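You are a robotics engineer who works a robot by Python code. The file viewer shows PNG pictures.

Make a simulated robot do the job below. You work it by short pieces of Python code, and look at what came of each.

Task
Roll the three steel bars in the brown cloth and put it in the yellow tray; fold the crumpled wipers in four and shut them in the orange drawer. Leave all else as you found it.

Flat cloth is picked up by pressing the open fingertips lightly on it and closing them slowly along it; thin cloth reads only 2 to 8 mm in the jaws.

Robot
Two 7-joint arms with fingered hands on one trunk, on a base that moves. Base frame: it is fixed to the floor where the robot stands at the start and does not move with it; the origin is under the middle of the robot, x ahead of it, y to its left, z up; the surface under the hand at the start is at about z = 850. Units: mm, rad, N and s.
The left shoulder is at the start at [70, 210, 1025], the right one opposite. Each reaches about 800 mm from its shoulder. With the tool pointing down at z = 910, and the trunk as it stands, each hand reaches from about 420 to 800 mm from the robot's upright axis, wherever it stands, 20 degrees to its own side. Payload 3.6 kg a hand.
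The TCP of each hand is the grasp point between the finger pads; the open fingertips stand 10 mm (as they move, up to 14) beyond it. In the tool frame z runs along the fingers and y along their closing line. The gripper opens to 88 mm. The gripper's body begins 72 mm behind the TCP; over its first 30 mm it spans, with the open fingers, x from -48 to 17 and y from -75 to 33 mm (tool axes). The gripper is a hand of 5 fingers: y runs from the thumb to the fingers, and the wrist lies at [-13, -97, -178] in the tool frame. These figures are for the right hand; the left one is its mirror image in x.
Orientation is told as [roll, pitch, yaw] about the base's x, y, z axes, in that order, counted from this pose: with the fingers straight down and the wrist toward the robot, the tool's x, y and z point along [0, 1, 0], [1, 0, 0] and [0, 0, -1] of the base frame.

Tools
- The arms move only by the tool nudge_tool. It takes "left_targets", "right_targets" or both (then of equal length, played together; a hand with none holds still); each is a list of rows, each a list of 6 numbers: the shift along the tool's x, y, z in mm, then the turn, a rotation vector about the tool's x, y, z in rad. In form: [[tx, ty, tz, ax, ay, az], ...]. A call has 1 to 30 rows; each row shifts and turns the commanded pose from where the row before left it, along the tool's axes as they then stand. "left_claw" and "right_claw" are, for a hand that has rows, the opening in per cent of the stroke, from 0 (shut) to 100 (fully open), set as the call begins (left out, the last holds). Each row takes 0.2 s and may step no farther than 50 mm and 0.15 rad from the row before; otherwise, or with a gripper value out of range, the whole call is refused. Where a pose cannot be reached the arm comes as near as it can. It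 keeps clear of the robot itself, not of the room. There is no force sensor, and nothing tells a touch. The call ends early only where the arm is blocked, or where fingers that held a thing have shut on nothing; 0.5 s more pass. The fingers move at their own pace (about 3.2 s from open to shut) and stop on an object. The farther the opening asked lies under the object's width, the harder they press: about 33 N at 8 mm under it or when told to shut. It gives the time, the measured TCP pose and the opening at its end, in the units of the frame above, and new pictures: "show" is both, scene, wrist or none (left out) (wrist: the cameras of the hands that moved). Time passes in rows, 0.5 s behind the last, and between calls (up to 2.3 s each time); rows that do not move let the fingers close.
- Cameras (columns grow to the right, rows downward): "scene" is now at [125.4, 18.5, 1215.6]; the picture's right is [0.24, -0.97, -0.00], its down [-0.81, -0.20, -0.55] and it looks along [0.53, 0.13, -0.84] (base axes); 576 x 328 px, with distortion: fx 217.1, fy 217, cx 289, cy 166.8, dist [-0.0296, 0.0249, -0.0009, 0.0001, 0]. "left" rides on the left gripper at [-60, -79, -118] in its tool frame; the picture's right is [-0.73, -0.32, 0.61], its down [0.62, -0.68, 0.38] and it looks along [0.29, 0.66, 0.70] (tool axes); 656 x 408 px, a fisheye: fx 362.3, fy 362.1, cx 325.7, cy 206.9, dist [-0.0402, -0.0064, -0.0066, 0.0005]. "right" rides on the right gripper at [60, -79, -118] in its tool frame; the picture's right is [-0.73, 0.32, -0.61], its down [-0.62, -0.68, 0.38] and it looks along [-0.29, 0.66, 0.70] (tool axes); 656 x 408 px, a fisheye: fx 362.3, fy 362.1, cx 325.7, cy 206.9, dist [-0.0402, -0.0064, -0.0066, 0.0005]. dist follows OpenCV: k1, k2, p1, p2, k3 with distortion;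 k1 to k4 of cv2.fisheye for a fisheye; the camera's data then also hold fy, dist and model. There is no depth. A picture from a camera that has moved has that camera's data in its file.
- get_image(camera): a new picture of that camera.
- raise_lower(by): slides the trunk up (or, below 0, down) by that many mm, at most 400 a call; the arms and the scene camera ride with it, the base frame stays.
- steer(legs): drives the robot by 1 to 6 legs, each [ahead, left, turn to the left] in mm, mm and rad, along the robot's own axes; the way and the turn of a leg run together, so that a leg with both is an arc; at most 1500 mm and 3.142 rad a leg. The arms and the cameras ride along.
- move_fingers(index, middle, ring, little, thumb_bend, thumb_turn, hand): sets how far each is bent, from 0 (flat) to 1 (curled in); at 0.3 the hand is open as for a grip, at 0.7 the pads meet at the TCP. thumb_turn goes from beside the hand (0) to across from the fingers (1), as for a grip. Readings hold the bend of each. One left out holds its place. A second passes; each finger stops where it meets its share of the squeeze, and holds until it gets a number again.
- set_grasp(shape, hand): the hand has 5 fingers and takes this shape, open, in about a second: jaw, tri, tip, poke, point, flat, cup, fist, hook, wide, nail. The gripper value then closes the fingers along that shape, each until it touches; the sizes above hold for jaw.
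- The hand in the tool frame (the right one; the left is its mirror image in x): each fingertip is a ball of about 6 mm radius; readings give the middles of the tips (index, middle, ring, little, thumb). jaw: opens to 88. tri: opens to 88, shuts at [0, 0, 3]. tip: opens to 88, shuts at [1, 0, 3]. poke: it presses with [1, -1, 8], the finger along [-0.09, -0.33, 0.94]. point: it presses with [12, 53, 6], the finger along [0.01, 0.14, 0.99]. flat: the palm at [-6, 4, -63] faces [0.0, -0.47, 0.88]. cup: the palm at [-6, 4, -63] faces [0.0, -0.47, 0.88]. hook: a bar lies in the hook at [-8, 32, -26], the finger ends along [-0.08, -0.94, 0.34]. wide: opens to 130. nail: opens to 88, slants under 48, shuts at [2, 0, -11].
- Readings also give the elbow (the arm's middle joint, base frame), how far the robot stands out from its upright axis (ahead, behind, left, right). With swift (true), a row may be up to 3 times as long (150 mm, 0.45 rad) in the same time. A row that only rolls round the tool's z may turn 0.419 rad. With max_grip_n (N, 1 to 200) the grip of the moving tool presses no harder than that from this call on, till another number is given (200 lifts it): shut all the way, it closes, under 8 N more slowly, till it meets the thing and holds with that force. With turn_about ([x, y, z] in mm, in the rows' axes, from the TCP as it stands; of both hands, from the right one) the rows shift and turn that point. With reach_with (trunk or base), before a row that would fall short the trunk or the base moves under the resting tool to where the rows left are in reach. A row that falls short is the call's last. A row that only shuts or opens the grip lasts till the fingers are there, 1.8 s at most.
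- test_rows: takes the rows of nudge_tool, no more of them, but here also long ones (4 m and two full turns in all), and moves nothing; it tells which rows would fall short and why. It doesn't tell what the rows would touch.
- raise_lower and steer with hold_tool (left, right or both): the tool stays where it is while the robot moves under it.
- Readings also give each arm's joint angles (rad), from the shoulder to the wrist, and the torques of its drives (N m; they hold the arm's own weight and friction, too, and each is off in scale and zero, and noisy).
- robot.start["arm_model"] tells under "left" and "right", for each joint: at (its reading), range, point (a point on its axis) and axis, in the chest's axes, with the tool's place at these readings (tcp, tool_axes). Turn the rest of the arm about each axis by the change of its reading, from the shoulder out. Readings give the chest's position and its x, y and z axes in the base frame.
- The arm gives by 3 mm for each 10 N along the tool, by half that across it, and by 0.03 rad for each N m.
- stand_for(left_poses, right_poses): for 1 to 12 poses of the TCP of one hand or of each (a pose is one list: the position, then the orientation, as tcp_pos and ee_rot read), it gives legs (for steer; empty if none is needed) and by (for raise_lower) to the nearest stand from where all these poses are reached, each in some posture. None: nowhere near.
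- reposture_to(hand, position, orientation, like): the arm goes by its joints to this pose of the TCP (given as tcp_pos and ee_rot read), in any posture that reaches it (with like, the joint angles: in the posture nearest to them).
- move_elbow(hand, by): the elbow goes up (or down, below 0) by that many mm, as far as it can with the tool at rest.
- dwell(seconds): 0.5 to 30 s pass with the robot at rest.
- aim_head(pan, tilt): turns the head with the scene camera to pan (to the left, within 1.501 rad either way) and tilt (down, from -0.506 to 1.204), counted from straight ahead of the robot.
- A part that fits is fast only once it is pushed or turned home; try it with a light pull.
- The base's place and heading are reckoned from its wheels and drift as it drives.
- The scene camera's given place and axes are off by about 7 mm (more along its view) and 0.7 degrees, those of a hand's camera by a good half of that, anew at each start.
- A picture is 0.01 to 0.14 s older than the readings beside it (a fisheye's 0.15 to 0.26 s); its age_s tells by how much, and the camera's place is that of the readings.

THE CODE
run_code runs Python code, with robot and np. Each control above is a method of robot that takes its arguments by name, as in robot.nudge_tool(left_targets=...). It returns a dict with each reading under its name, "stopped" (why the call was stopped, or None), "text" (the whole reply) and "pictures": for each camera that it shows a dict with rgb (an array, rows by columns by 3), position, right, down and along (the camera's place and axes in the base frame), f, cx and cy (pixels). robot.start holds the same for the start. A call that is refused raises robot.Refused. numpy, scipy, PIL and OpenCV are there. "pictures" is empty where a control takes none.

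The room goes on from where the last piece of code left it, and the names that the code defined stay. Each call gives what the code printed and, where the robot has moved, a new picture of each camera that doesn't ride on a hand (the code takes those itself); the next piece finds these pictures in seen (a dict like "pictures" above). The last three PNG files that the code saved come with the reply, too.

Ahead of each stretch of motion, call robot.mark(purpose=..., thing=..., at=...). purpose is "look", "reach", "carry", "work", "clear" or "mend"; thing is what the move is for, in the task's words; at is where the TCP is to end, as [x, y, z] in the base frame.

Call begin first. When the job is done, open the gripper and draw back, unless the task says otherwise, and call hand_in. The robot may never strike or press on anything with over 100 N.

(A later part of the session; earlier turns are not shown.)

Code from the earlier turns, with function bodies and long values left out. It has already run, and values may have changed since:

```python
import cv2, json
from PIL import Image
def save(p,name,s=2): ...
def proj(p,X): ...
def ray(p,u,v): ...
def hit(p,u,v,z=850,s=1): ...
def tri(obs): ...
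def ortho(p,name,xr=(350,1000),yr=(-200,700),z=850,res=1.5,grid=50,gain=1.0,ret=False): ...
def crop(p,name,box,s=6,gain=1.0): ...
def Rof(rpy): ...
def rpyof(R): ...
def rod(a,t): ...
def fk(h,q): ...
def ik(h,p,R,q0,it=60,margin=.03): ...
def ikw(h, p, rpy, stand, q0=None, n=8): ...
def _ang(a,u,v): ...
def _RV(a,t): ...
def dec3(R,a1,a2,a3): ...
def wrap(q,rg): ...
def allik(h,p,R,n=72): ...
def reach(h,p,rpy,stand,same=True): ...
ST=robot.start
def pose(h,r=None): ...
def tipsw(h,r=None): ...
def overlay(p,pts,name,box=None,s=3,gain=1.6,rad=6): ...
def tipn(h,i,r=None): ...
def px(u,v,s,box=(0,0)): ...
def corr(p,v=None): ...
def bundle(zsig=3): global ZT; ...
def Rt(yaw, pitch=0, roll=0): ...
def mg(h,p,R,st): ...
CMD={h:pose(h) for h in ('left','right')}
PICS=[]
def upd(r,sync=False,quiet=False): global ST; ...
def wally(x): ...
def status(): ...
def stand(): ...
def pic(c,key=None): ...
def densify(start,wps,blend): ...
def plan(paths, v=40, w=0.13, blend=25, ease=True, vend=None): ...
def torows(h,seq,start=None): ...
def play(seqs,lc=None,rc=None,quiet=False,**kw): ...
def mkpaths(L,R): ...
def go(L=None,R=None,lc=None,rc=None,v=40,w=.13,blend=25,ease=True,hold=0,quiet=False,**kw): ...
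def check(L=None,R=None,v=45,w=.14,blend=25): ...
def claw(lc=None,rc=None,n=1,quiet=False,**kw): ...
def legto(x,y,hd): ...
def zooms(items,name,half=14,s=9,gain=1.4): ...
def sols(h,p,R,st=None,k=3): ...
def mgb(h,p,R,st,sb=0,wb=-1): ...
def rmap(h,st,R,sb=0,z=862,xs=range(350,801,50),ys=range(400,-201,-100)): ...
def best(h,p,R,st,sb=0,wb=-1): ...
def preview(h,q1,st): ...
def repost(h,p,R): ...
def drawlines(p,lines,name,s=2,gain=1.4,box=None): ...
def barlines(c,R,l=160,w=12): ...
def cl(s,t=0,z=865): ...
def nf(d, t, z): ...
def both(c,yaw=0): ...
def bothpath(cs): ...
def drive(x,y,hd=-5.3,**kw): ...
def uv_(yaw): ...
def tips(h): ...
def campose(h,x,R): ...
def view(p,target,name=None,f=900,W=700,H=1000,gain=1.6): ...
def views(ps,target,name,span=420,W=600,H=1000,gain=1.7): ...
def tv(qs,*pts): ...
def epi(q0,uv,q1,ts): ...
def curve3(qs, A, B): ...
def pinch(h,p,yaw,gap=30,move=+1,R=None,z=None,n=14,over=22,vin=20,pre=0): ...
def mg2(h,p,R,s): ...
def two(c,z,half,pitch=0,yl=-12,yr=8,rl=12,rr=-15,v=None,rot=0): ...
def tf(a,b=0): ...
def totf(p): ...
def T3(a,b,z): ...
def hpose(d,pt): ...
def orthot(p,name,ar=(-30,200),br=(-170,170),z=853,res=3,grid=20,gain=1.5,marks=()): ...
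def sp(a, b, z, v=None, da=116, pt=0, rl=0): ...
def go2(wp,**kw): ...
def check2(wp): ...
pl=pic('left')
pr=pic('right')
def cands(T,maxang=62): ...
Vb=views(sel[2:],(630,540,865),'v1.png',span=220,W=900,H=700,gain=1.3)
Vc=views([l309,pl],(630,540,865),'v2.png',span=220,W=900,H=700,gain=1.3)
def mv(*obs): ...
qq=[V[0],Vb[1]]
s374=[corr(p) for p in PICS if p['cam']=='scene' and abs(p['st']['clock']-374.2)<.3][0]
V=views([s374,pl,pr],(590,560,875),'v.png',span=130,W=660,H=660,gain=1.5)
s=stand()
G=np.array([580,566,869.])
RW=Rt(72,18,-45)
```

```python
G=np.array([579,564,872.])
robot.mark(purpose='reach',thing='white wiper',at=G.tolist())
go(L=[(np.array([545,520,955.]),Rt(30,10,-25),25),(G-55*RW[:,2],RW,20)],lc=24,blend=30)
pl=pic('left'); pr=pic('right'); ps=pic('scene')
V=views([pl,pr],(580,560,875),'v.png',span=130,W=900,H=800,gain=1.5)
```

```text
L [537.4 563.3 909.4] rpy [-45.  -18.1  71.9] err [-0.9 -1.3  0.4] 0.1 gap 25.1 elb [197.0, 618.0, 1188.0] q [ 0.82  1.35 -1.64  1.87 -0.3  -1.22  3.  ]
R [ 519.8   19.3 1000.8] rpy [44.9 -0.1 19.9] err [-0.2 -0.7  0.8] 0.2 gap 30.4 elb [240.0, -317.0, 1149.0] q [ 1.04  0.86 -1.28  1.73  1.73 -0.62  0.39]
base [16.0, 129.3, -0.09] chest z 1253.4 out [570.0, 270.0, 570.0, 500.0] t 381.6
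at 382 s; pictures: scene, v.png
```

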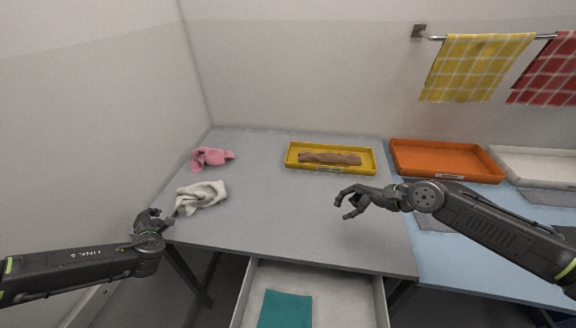

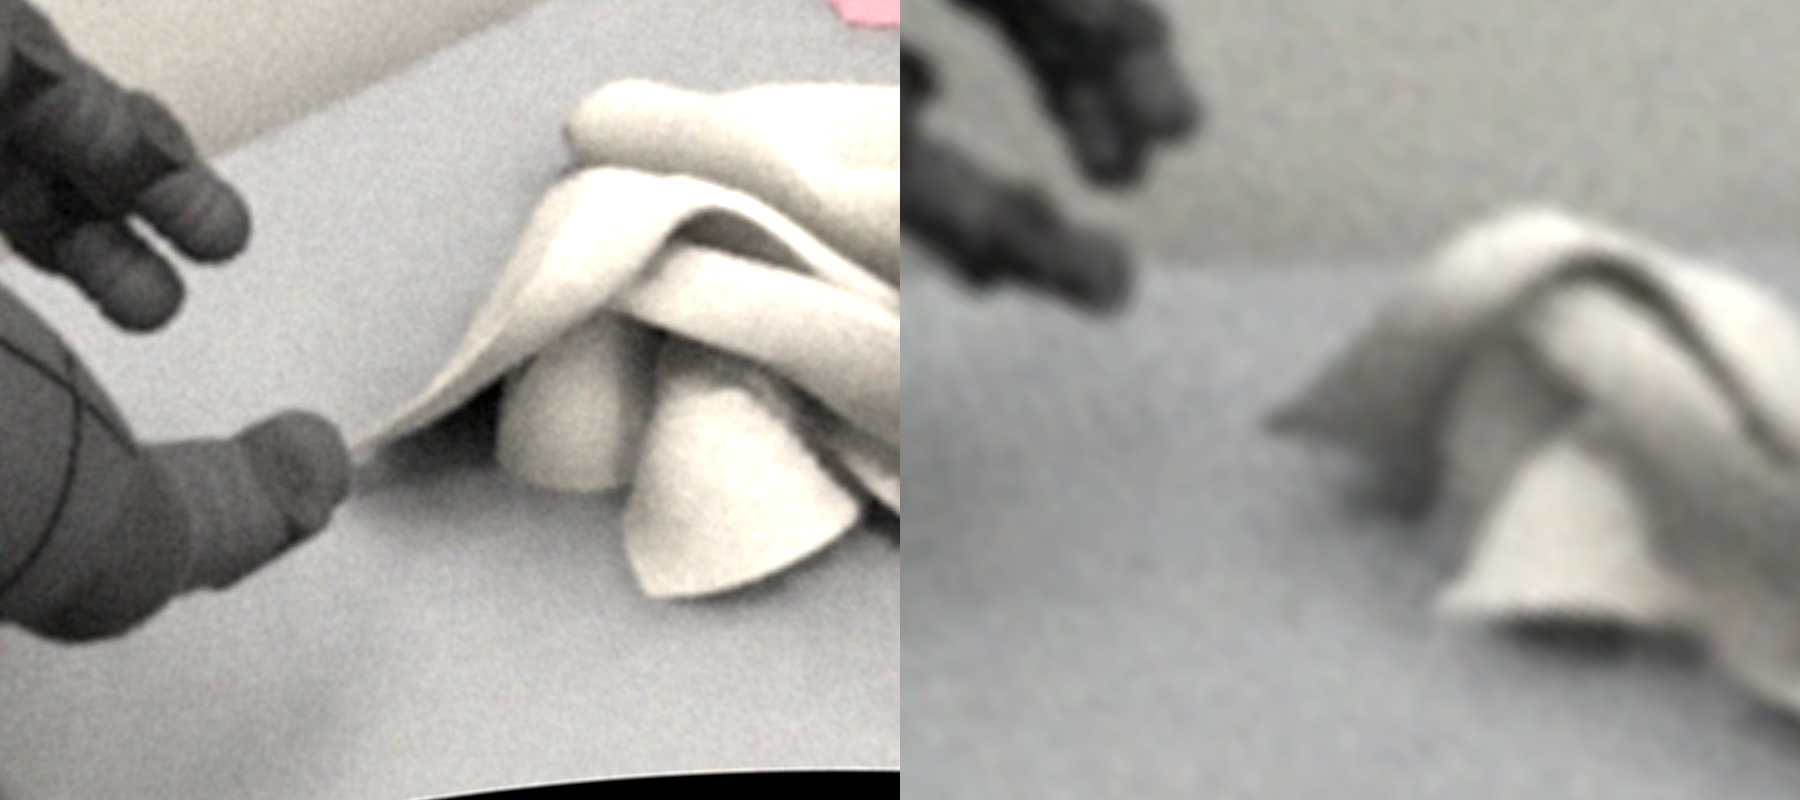

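```python
print(pl['position'],pr['position'],ps['position'])
V=views([ps,pl,pr],(585,558,875),'v.png',span=110,W=660,H=700,gain=1.5)
```

```text
[ 461.40559124  464.16358591 1009.86615867] [ 458.85707815  -43.54314237 1119.71308529] [ 150.05372153  130.8891618  1466.82148871]
at 382 s; pictures: v.png
```

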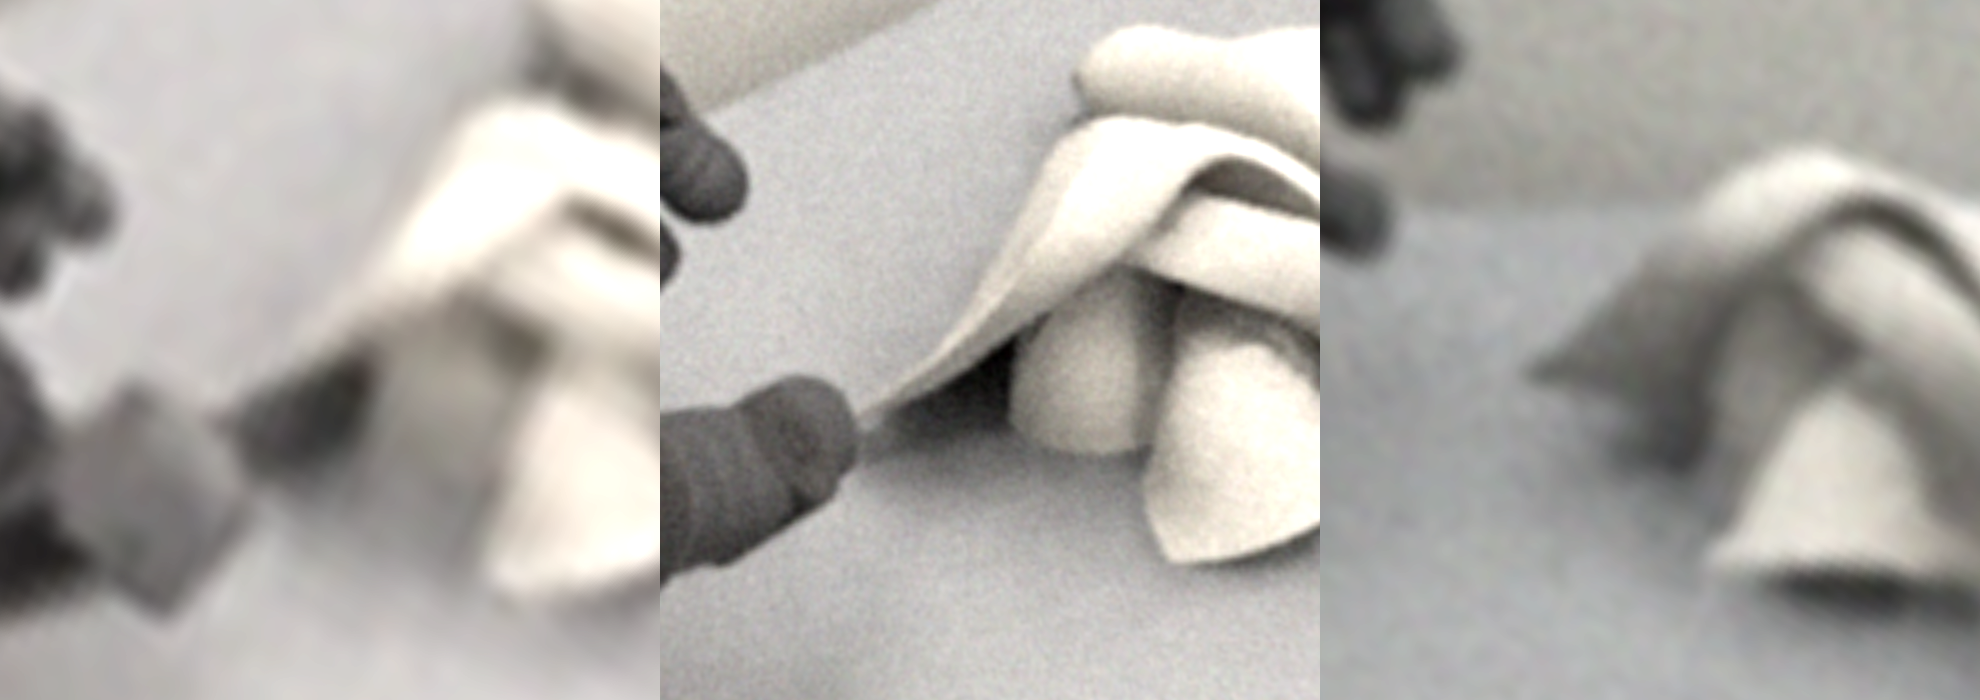

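```python
G=np.array([583.5,563.5,873.5])
go(L=[(G-18*RW[:,2],RW,12),(G,RW,7)],blend=5,quiet=True)
pl0=pic('left')
claw(lc=0,max_grip_n=6,n=3,quiet=True)
print(ST['left_tcp_pos'],ST['left_finger_gap'],tips('left'))
robot.mark(purpose='work',thing='white wiper',at=[580,170,1235])
go(L=[(G+[-4,-8,50],Rt(64,15,-38),14)],quiet=True)
print(ST['left_finger_gap'],tips('left'))
pl=pic('left'); pr=pic('right'); ps=pic('scene')
V=views([pl0,pl,pr],(585,558,890),'v.png',span=130,W=660,H=700,gain=1.4)
```

```text
[582.3, 562.2, 873.8] 0.0 [[-7.6, 0.2, 3.0], [7.4, 0.5, 3.3], [0.9, -9.9, 3.1]]
0.0 [[-7.6, 0.2, 3.0], [6.2, 0.4, 2.8], [0.9, -9.9, 3.1]]
at 388 s; pictures: scene, v.png
```

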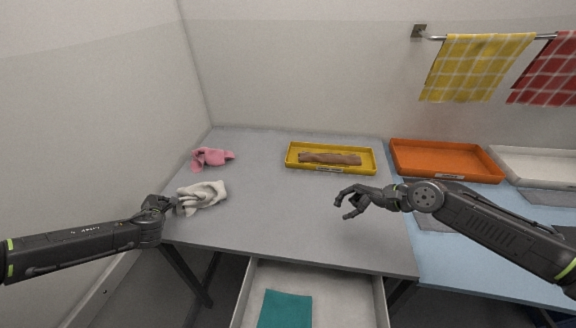

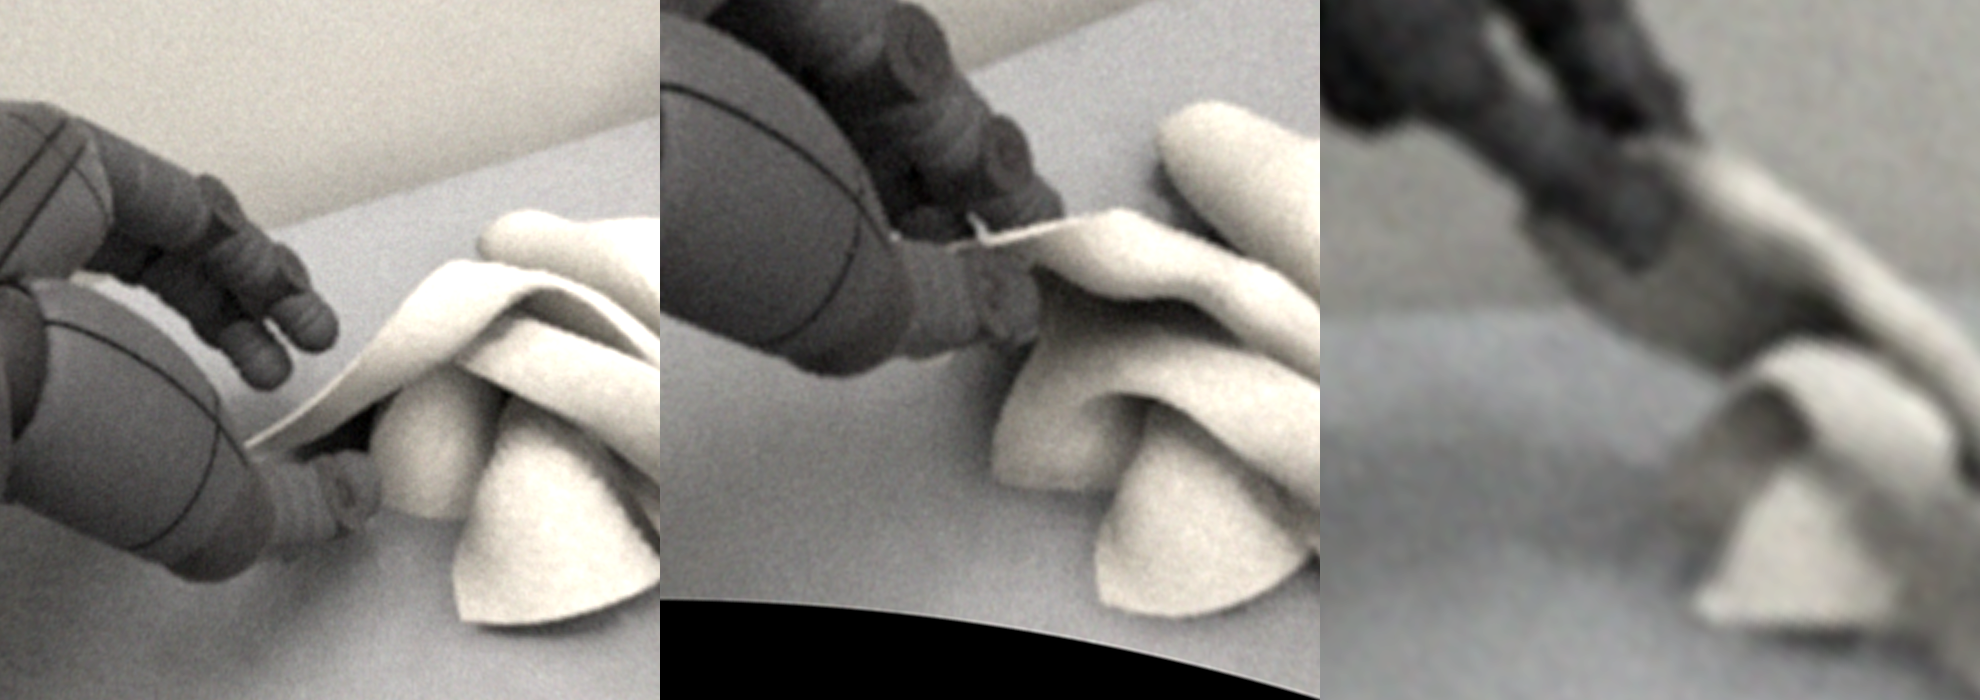

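```python
Lw=[(np.array([600,490,1060.]),Rt(35,8,-15),24),(np.array([610,330,1210.]),Rt(15,0,0),26),(np.array([610,150,1252.]),Rt(12,0,5),24)]
check(L=Lw)
go(L=Lw,blend=80,hold=3)
print(tips('left'))
upd(robot.dwell(seconds=1.5),quiet=True)
ps=pic('scene'); pl=pic('left'); pr=pic('right')
V=views([ps,pl,pr],(610,150,1040),'v.png',span=440,W=640,H=950,gain=1.3)
```

```text
every row is in reach
left fingertips at the last pose, as now bent (base frame): [[611.0, 142.0, 1248.0], [608.0, 156.0, 1250.0], [602.0, 164.0, 1309.0], [599.0, 173.0, 1313.0], [599.0, 148.0, 1249.0]]
L [ 608.8  149.1 1252.9] rpy [ 4.9  0.2 11.8] err [-1.2 -0.9  0.9] 0.3 gap 0.0 elb [332.0, 359.0, 1458.0] q [ 2.36  0.23 -2.16  1.43  1.74 -1.28  1.31]
R [ 519.8   18.  1000.7] rpy [45.  -0.2 19.9] err [-0.2 -2.   0.7] 0.2 gap 30.4 elb [240.0, -318.0, 1149.0] q [ 1.04  0.86 -1.28  1.74  1.73 -0.62  0.39]
base [16.0, 129.3, -0.09] chest z 1253.0 out [630.0, 270.0, 330.0, 500.0] t 393.8
[[-7.6, 0.2, 3.0], [6.2, 0.4, 2.8], [0.1, -9.2, 2.7]]
at 396 s; pictures: scene, v.png
```

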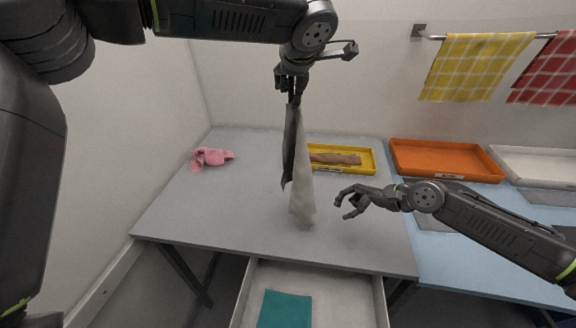

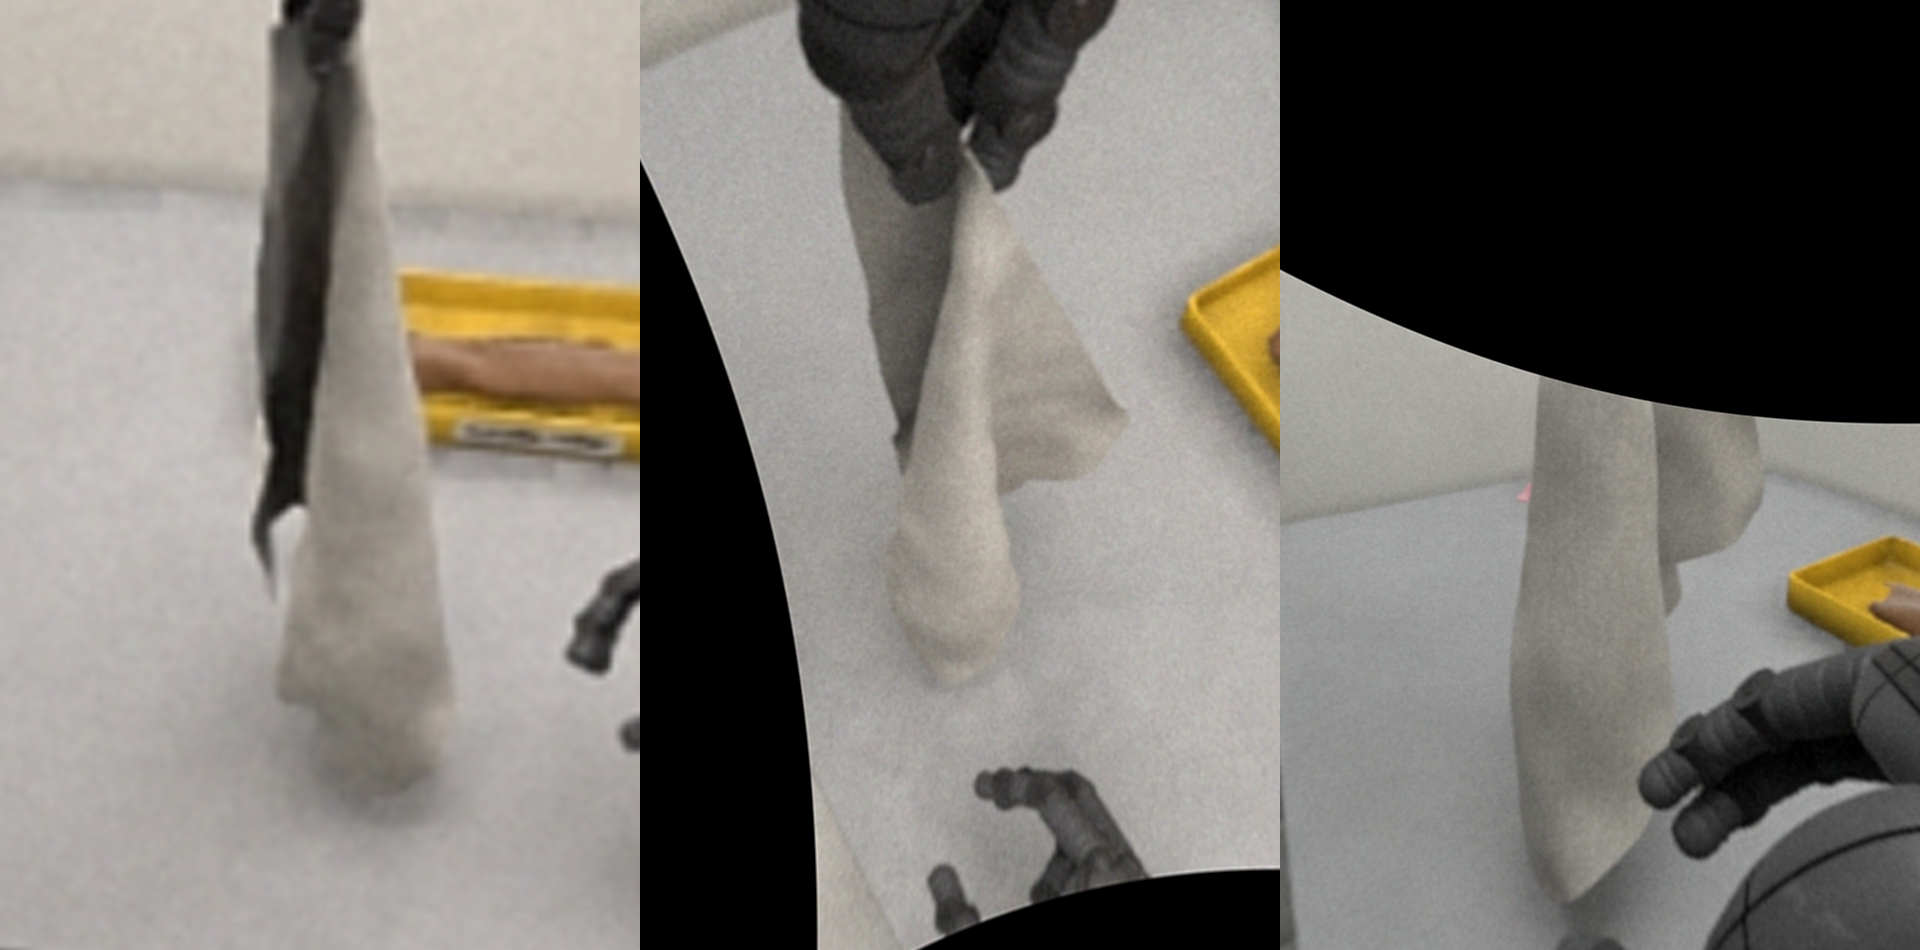

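```python
print(tv(V,(1128,415),(1762,490)),tv(V,(1128,415),(1755,425)),tv(V,(1095,470),(1740,535)),'low',tv(V,(950,682),(1568,903)),'left corner',tv(V,(272,595),(895,440)))
c=tv(V,(1128,415),(1762,490))[0]
V=views([ps,pl,pr],c+[-20,0,0],'v.png',span=170,W=660,H=800,gain=1.4)
```

```text
(array([ 703.5,  129.9, 1018. ]), [2.1, 2.1]) (array([ 684.8,  122.9, 1058.1]), [0.9, 0.9]) (array([ 676.2,  120.3, 1002.2]), [1.2, 1.2]) low (array([551.5,  88. , 886.4]), [4.5, 4.5]) left corner (array([598.3, 187. , 981.2]), [16.5, 16.5])
at 396 s; pictures: v.png
```

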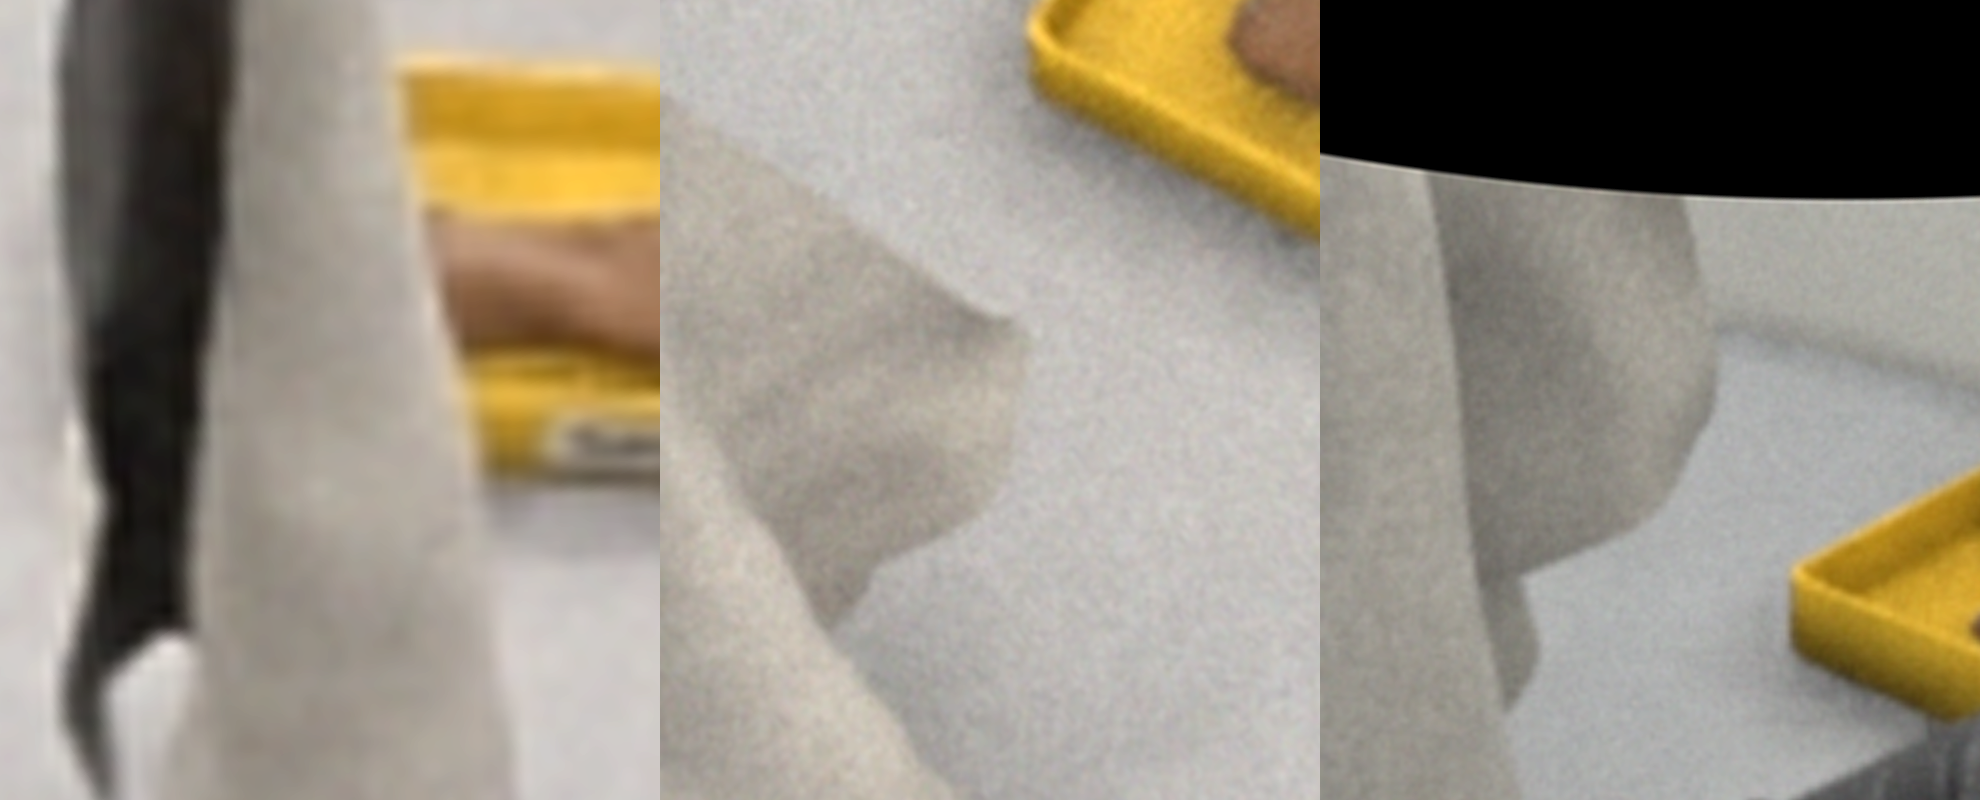

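```python
robot.mark(purpose='reach',thing='white wiper',at=[585,-25,1025])
Lw=[(np.array([570,175,1252.]),Rt(-85,0,5))]; Rw=[(np.array([585,-30,1028.]),Rt(30,0,62))]
check(L=Lw,R=Rw)
go(L=Lw,R=Rw,w=.11,hold=3)
upd(robot.dwell(seconds=2),quiet=True)
ps=pic('scene'); pl=pic('left'); pr=pic('right')
V=views([ps,pl,pr],(560,110,1010),'v.png',span=280,W=660,H=800,gain=1.4)
```

```text
every row is in reach
left fingertips at the last pose, as now bent (base frame): [[561.0, 174.0, 1249.0], [576.0, 175.0, 1250.0], [585.0, 180.0, 1309.0], [594.0, 182.0, 1314.0], [569.0, 183.0, 1250.0]]
right fingertips at the last pose, as now bent (base frame): [[600.0, -15.0, 1034.0], [603.0, -21.0, 1021.0], [606.0, -78.0, 1033.0], [609.0, -87.0, 1026.0], [564.0, -40.0, 1028.0]]
L [ 568.7  174.  1252.5] rpy [  4.8   0.  -84.9] err [-1.3 -1.   0.5] 0.2 gap 0.0 elb [354.0, 474.0, 1363.0] q [ 2.02  0.65 -1.68  1.44  2.2  -1.2  -0.64]
R [ 584.   -31.8 1028.7] rpy [61.9  0.3 30. ] err [-1.  -1.8  0.7] 0.3 gap 30.4 elb [289.0, -259.0, 1130.0] q [ 1.04  0.6  -1.02  1.02  2.25 -1.18 -0.19]
base [16.0, 129.3, -0.09] chest z 1253.2 out [650.0, 270.0, 440.0, 430.0] t 401.4
at 404 s; pictures: scene, v.png
```

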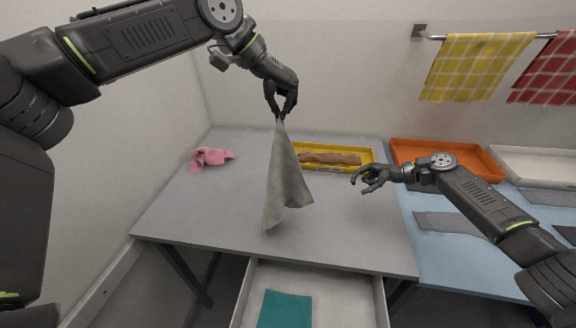

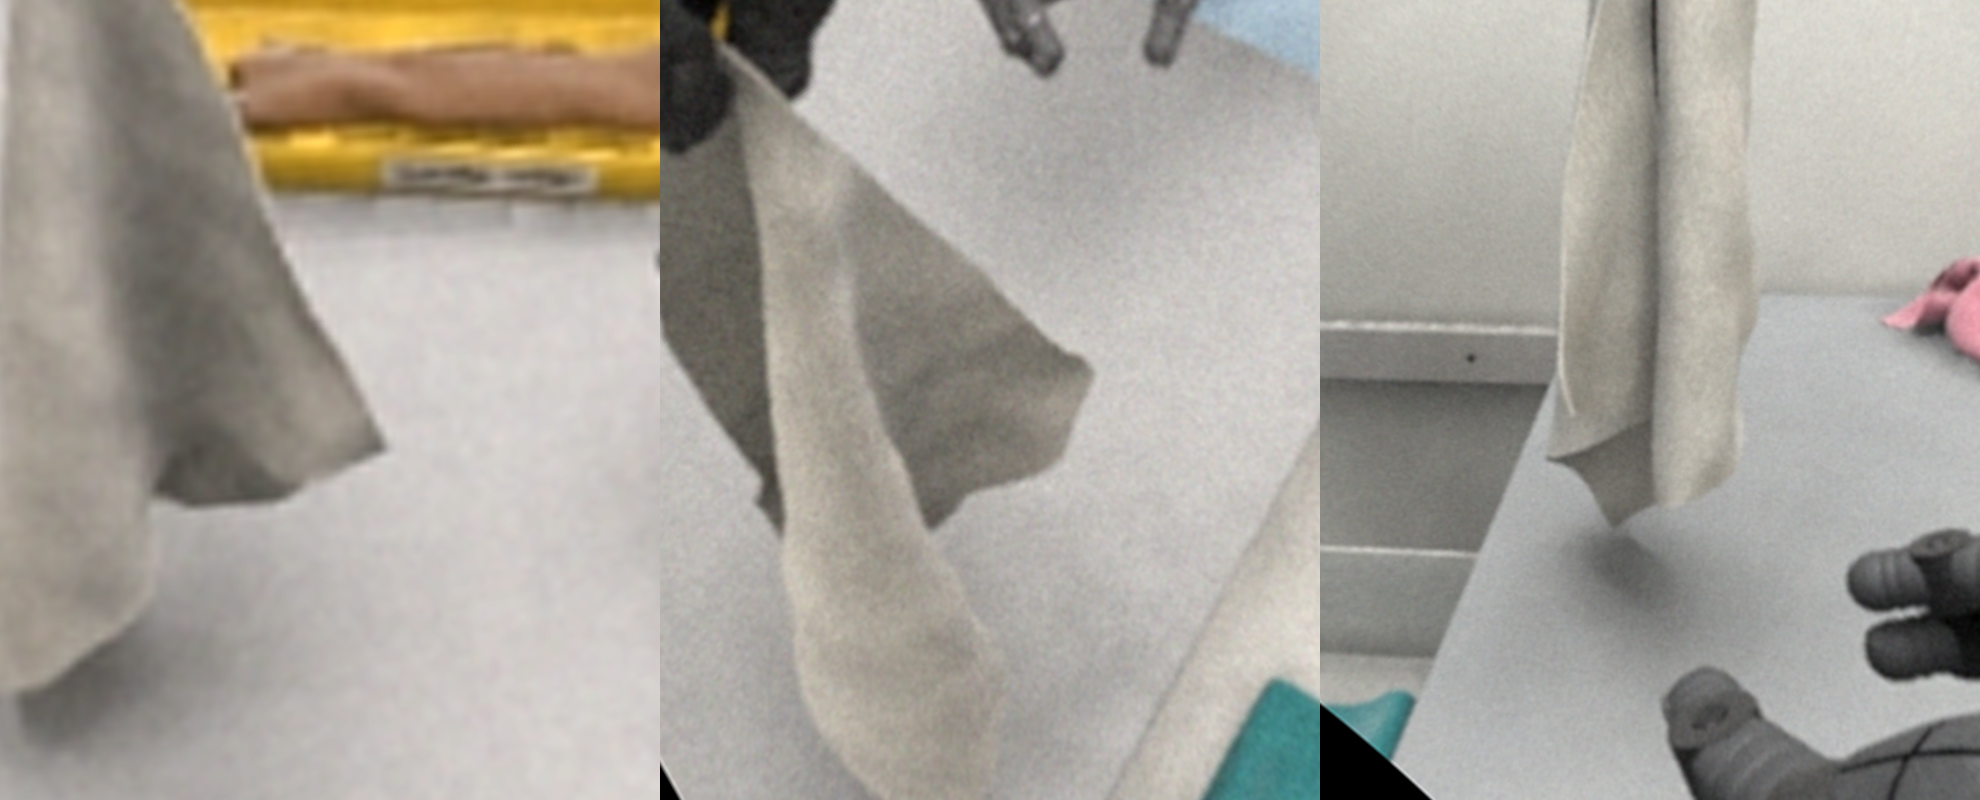

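```python
print(tv(V,(385,447),(1093,372),(1572,415)), tv(V,(385,447),(1093,372)), tv(V,(385,447),(1572,415)))
print('bend',tv(V,(295,497),(1058,465),(1548,457)))
print('hem up',curve3(V,[(345,375),(300,300),(260,170)],[(1572,415),(1562,360),(1563,260),(1578,150),(1597,0)]))
print('hem low',tv(V,(160,497),(965,497),(1645,422)))
c=tv(V,(385,447),(1093,372),(1572,415))[0]
V=views([ps,pl,pr],c+[0,15,5],'v.png',span=120,W=660,H=800,gain=1.4)
```

```text
(array([ 532.8,   89.8, 1016. ]), [3.0, 3.1, 1.6]) (array([ 530. ,   91.2, 1021. ]), [2.3, 2.3]) (array([ 534.1,   92.5, 1013.8]), [0.2, 0.2])
bend (array([528.3, 117.2, 989.1]), [7.7, 4.1, 7.6])
hem up [[5.3210e+02 1.0640e+02 1.0527e+03 2.0000e-01]
 [5.3610e+02 1.2040e+02 1.0835e+03 1.0000e-01]
 [5.4380e+02 1.3130e+02 1.1303e+03 2.0000e-01]]
hem low (array([554.2, 154.5, 978.8]), [18.8, 17.3, 5.2])
at 404 s; pictures: v.png
```

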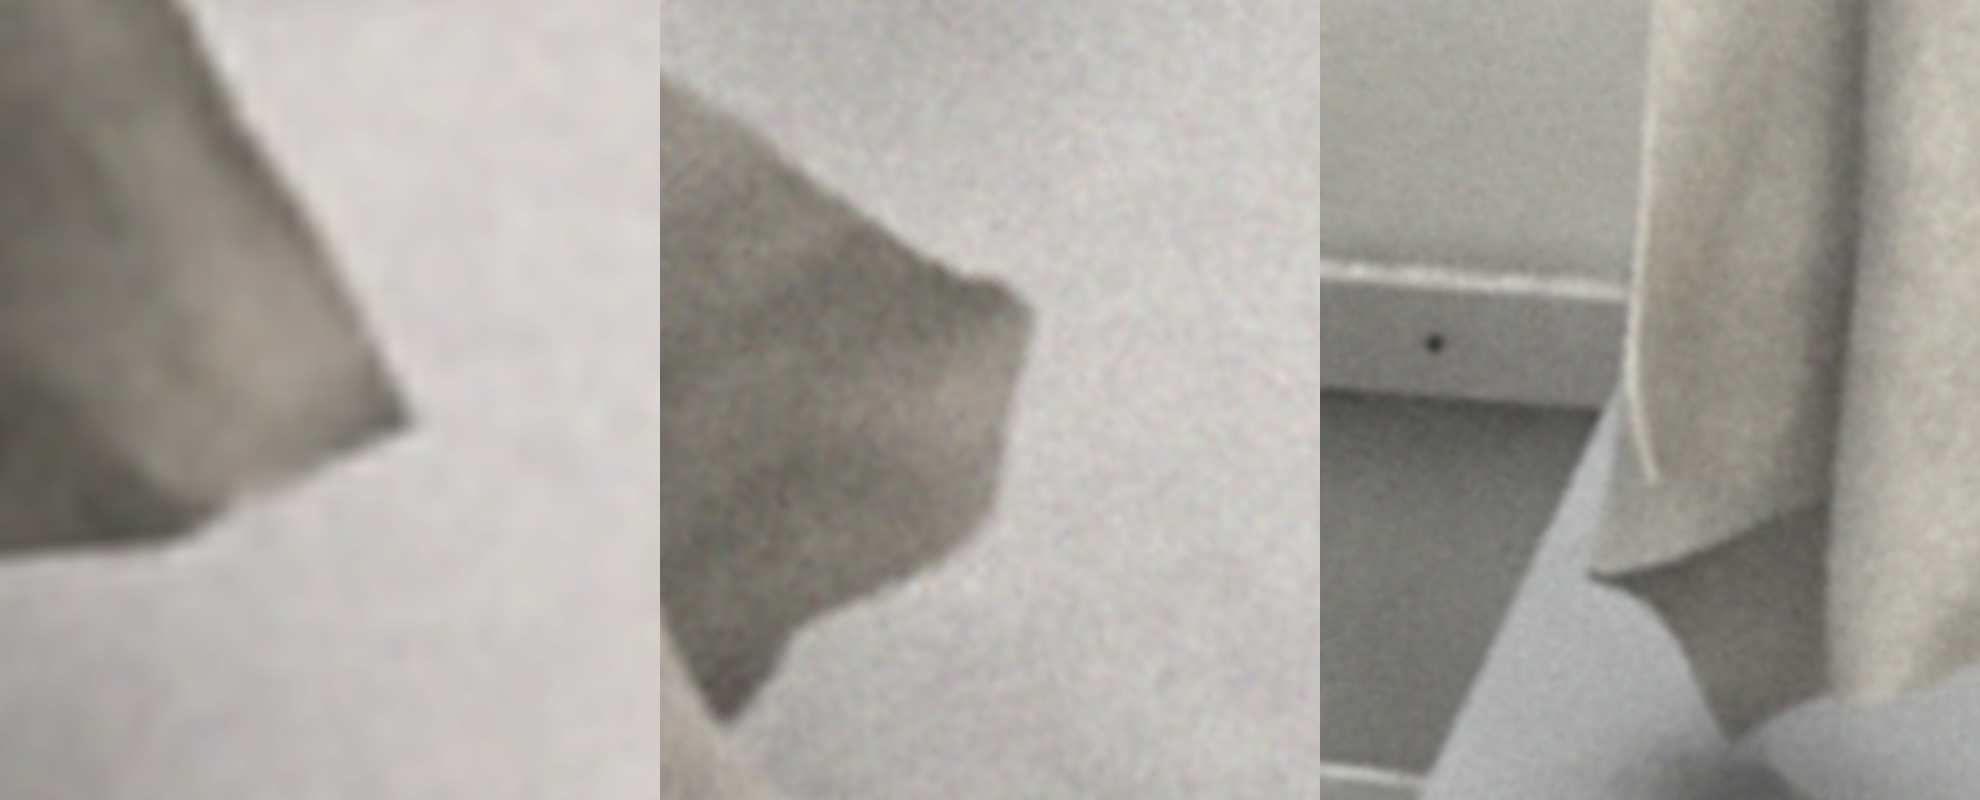

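```python
RR=Rt(8,0,58); G=np.array([531,109,1021.])-3*RR[:,2]
robot.mark(purpose='reach',thing='white wiper',at=G.round(1).tolist())
go(R=[(G-50*RR[:,2],RR,22),(G,RR,10)],blend=20,quiet=True)
ps=pic('scene'); pr=pic('right')
def showtips(ps_,h,target,name,span=120,W=800,H=800,gain=1.5):
    Vv=views(ps_,target,name,span=span,W=W,H=H,gain=gain); ims=[]
    for q in Vv:
        im=q['rgb'].copy()
        for t in tipsw(h)[[0,1,4]]:
            u,v=proj(q,t[None])[0]; r=6*q['f']/np.linalg.norm(t-q['position']); cv2.circle(im,(int(u),int(v)),int(r),(255,0,0),1)
        x,R=pose(h); u,v=proj(q,(x+3*R[:,2])[None])[0]; cv2.drawMarker(im,(int(u),int(v)),(255,0,0),0,12,1)
        ims.append(im)
    Image.fromarray(np.hstack(ims)).save(name); return Vv
V=showtips([ps,pr],'right',G,'v.png')
```

```text
at 407 s; pictures: scene, v.png
```

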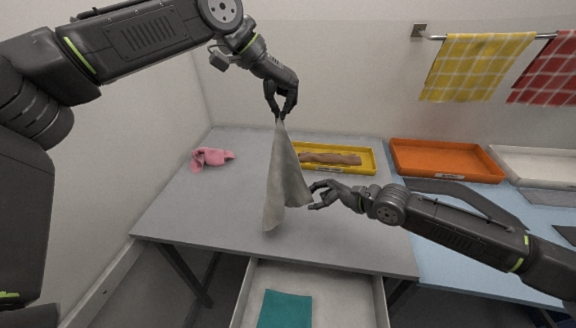

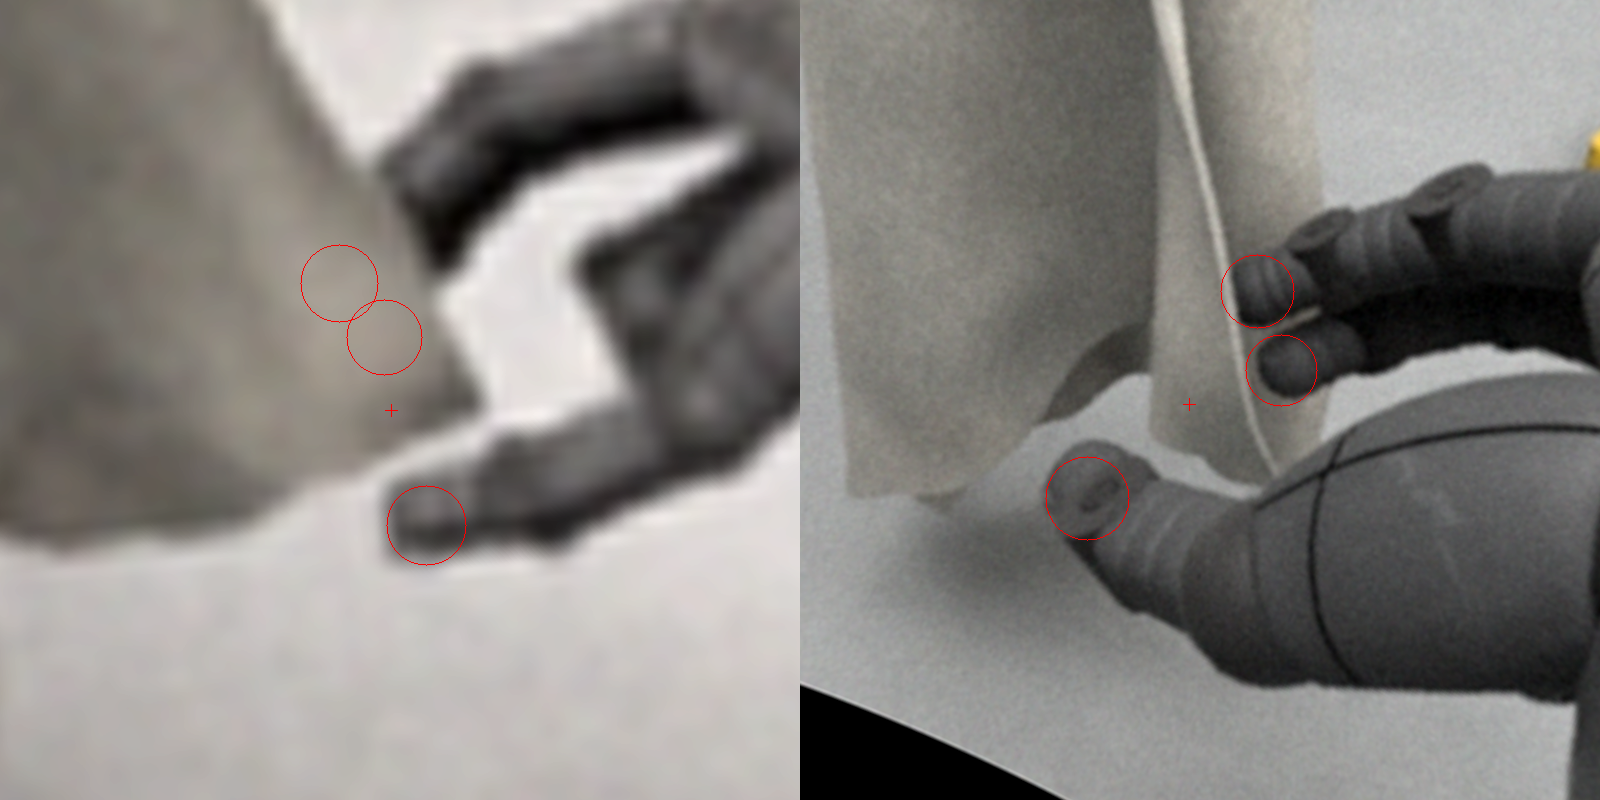

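```python
x,R=CMD['right']
go(R=[(x+[0,1,2.5],R,1.5)],rc=0,max_grip_n=6,hold=8,quiet=True)
print(ST['right_finger_gap'],tips('right'))
d0=np.linalg.norm(tipsw('left')[4]-tipsw('right')[4]); print(d0)
robot.mark(purpose='work',thing='white wiper',at=[510,-25,1160])
l,r=two(tf(70,0),1160,119,-8,rl=5)
Lw=[(np.array([555,205,1215.]),Rt(-52,-4,5),22),l+(22,)]; Rw=[(np.array([520,35,1080.]),Rt(5,-4,22),26),r+(26,)]
check(L=Lw,R=Rw)
go(L=Lw,R=Rw,blend=60,hold=2)
print(tips('left'),tips('right'))
upd(robot.dwell(seconds=1),quiet=True)
ps=pic('scene'); pl=pic('left'); pr=pic('right')
V=views([ps],T3(70,0,1020),'v.png',span=420,W=1000,H=1000,gain=1.3); save(pl,'l.png',2); save(pr,'r.png',2)
```

```text
0.0 [[8.3, 2.3, 3.1], [-6.1, 1.9, 3.5], [0.4, -6.3, 3.3]]
241.66374516791524
every row is in reach
left fingertips at the last pose, as now bent (base frame): [[532.0, 204.0, 1157.0], [536.0, 218.0, 1158.0], [543.0, 225.0, 1217.0], [546.0, 235.0, 1222.0], [526.0, 215.0, 1159.0]]
right fingertips at the last pose, as now bent (base frame): [[514.0, -18.0, 1156.0], [515.0, -32.0, 1158.0], [518.0, -31.0, 1219.0], [518.0, -40.0, 1226.0], [506.0, -27.0, 1158.0]]
L [ 534.6  211.4 1161. ] rpy [  5.    8.  -17.5] err [-1.1 -0.6  1. ] 0.2 gap 0.0 elb [323.0, 481.0, 1411.0] q [ 2.28  0.66 -2.13  1.94  1.57 -1.08  1.  ]
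R [ 513.   -25.2 1160.9] rpy [-15.2   8.1   2.8] err [-0.7 -0.2  0.9] 0.2 gap 0.0 elb [294.0, -248.0, 1382.0] q [ 2.09  0.56 -1.88  1.91  1.41 -1.41  1.09]
base [16.0, 129.3, -0.09] chest z 1253.9 out [560.0, 270.0, 450.0, 420.0] t 413.6
[[-7.6, 0.2, 3.0], [6.2, 0.4, 2.8], [0.8, -7.9, 2.8]] [[8.0, 2.7, 4.7], [-6.1, 1.9, 3.5], [0.4, -6.3, 3.3]]
at 415 s; pictures: scene, v.png, l.png, r.png
```

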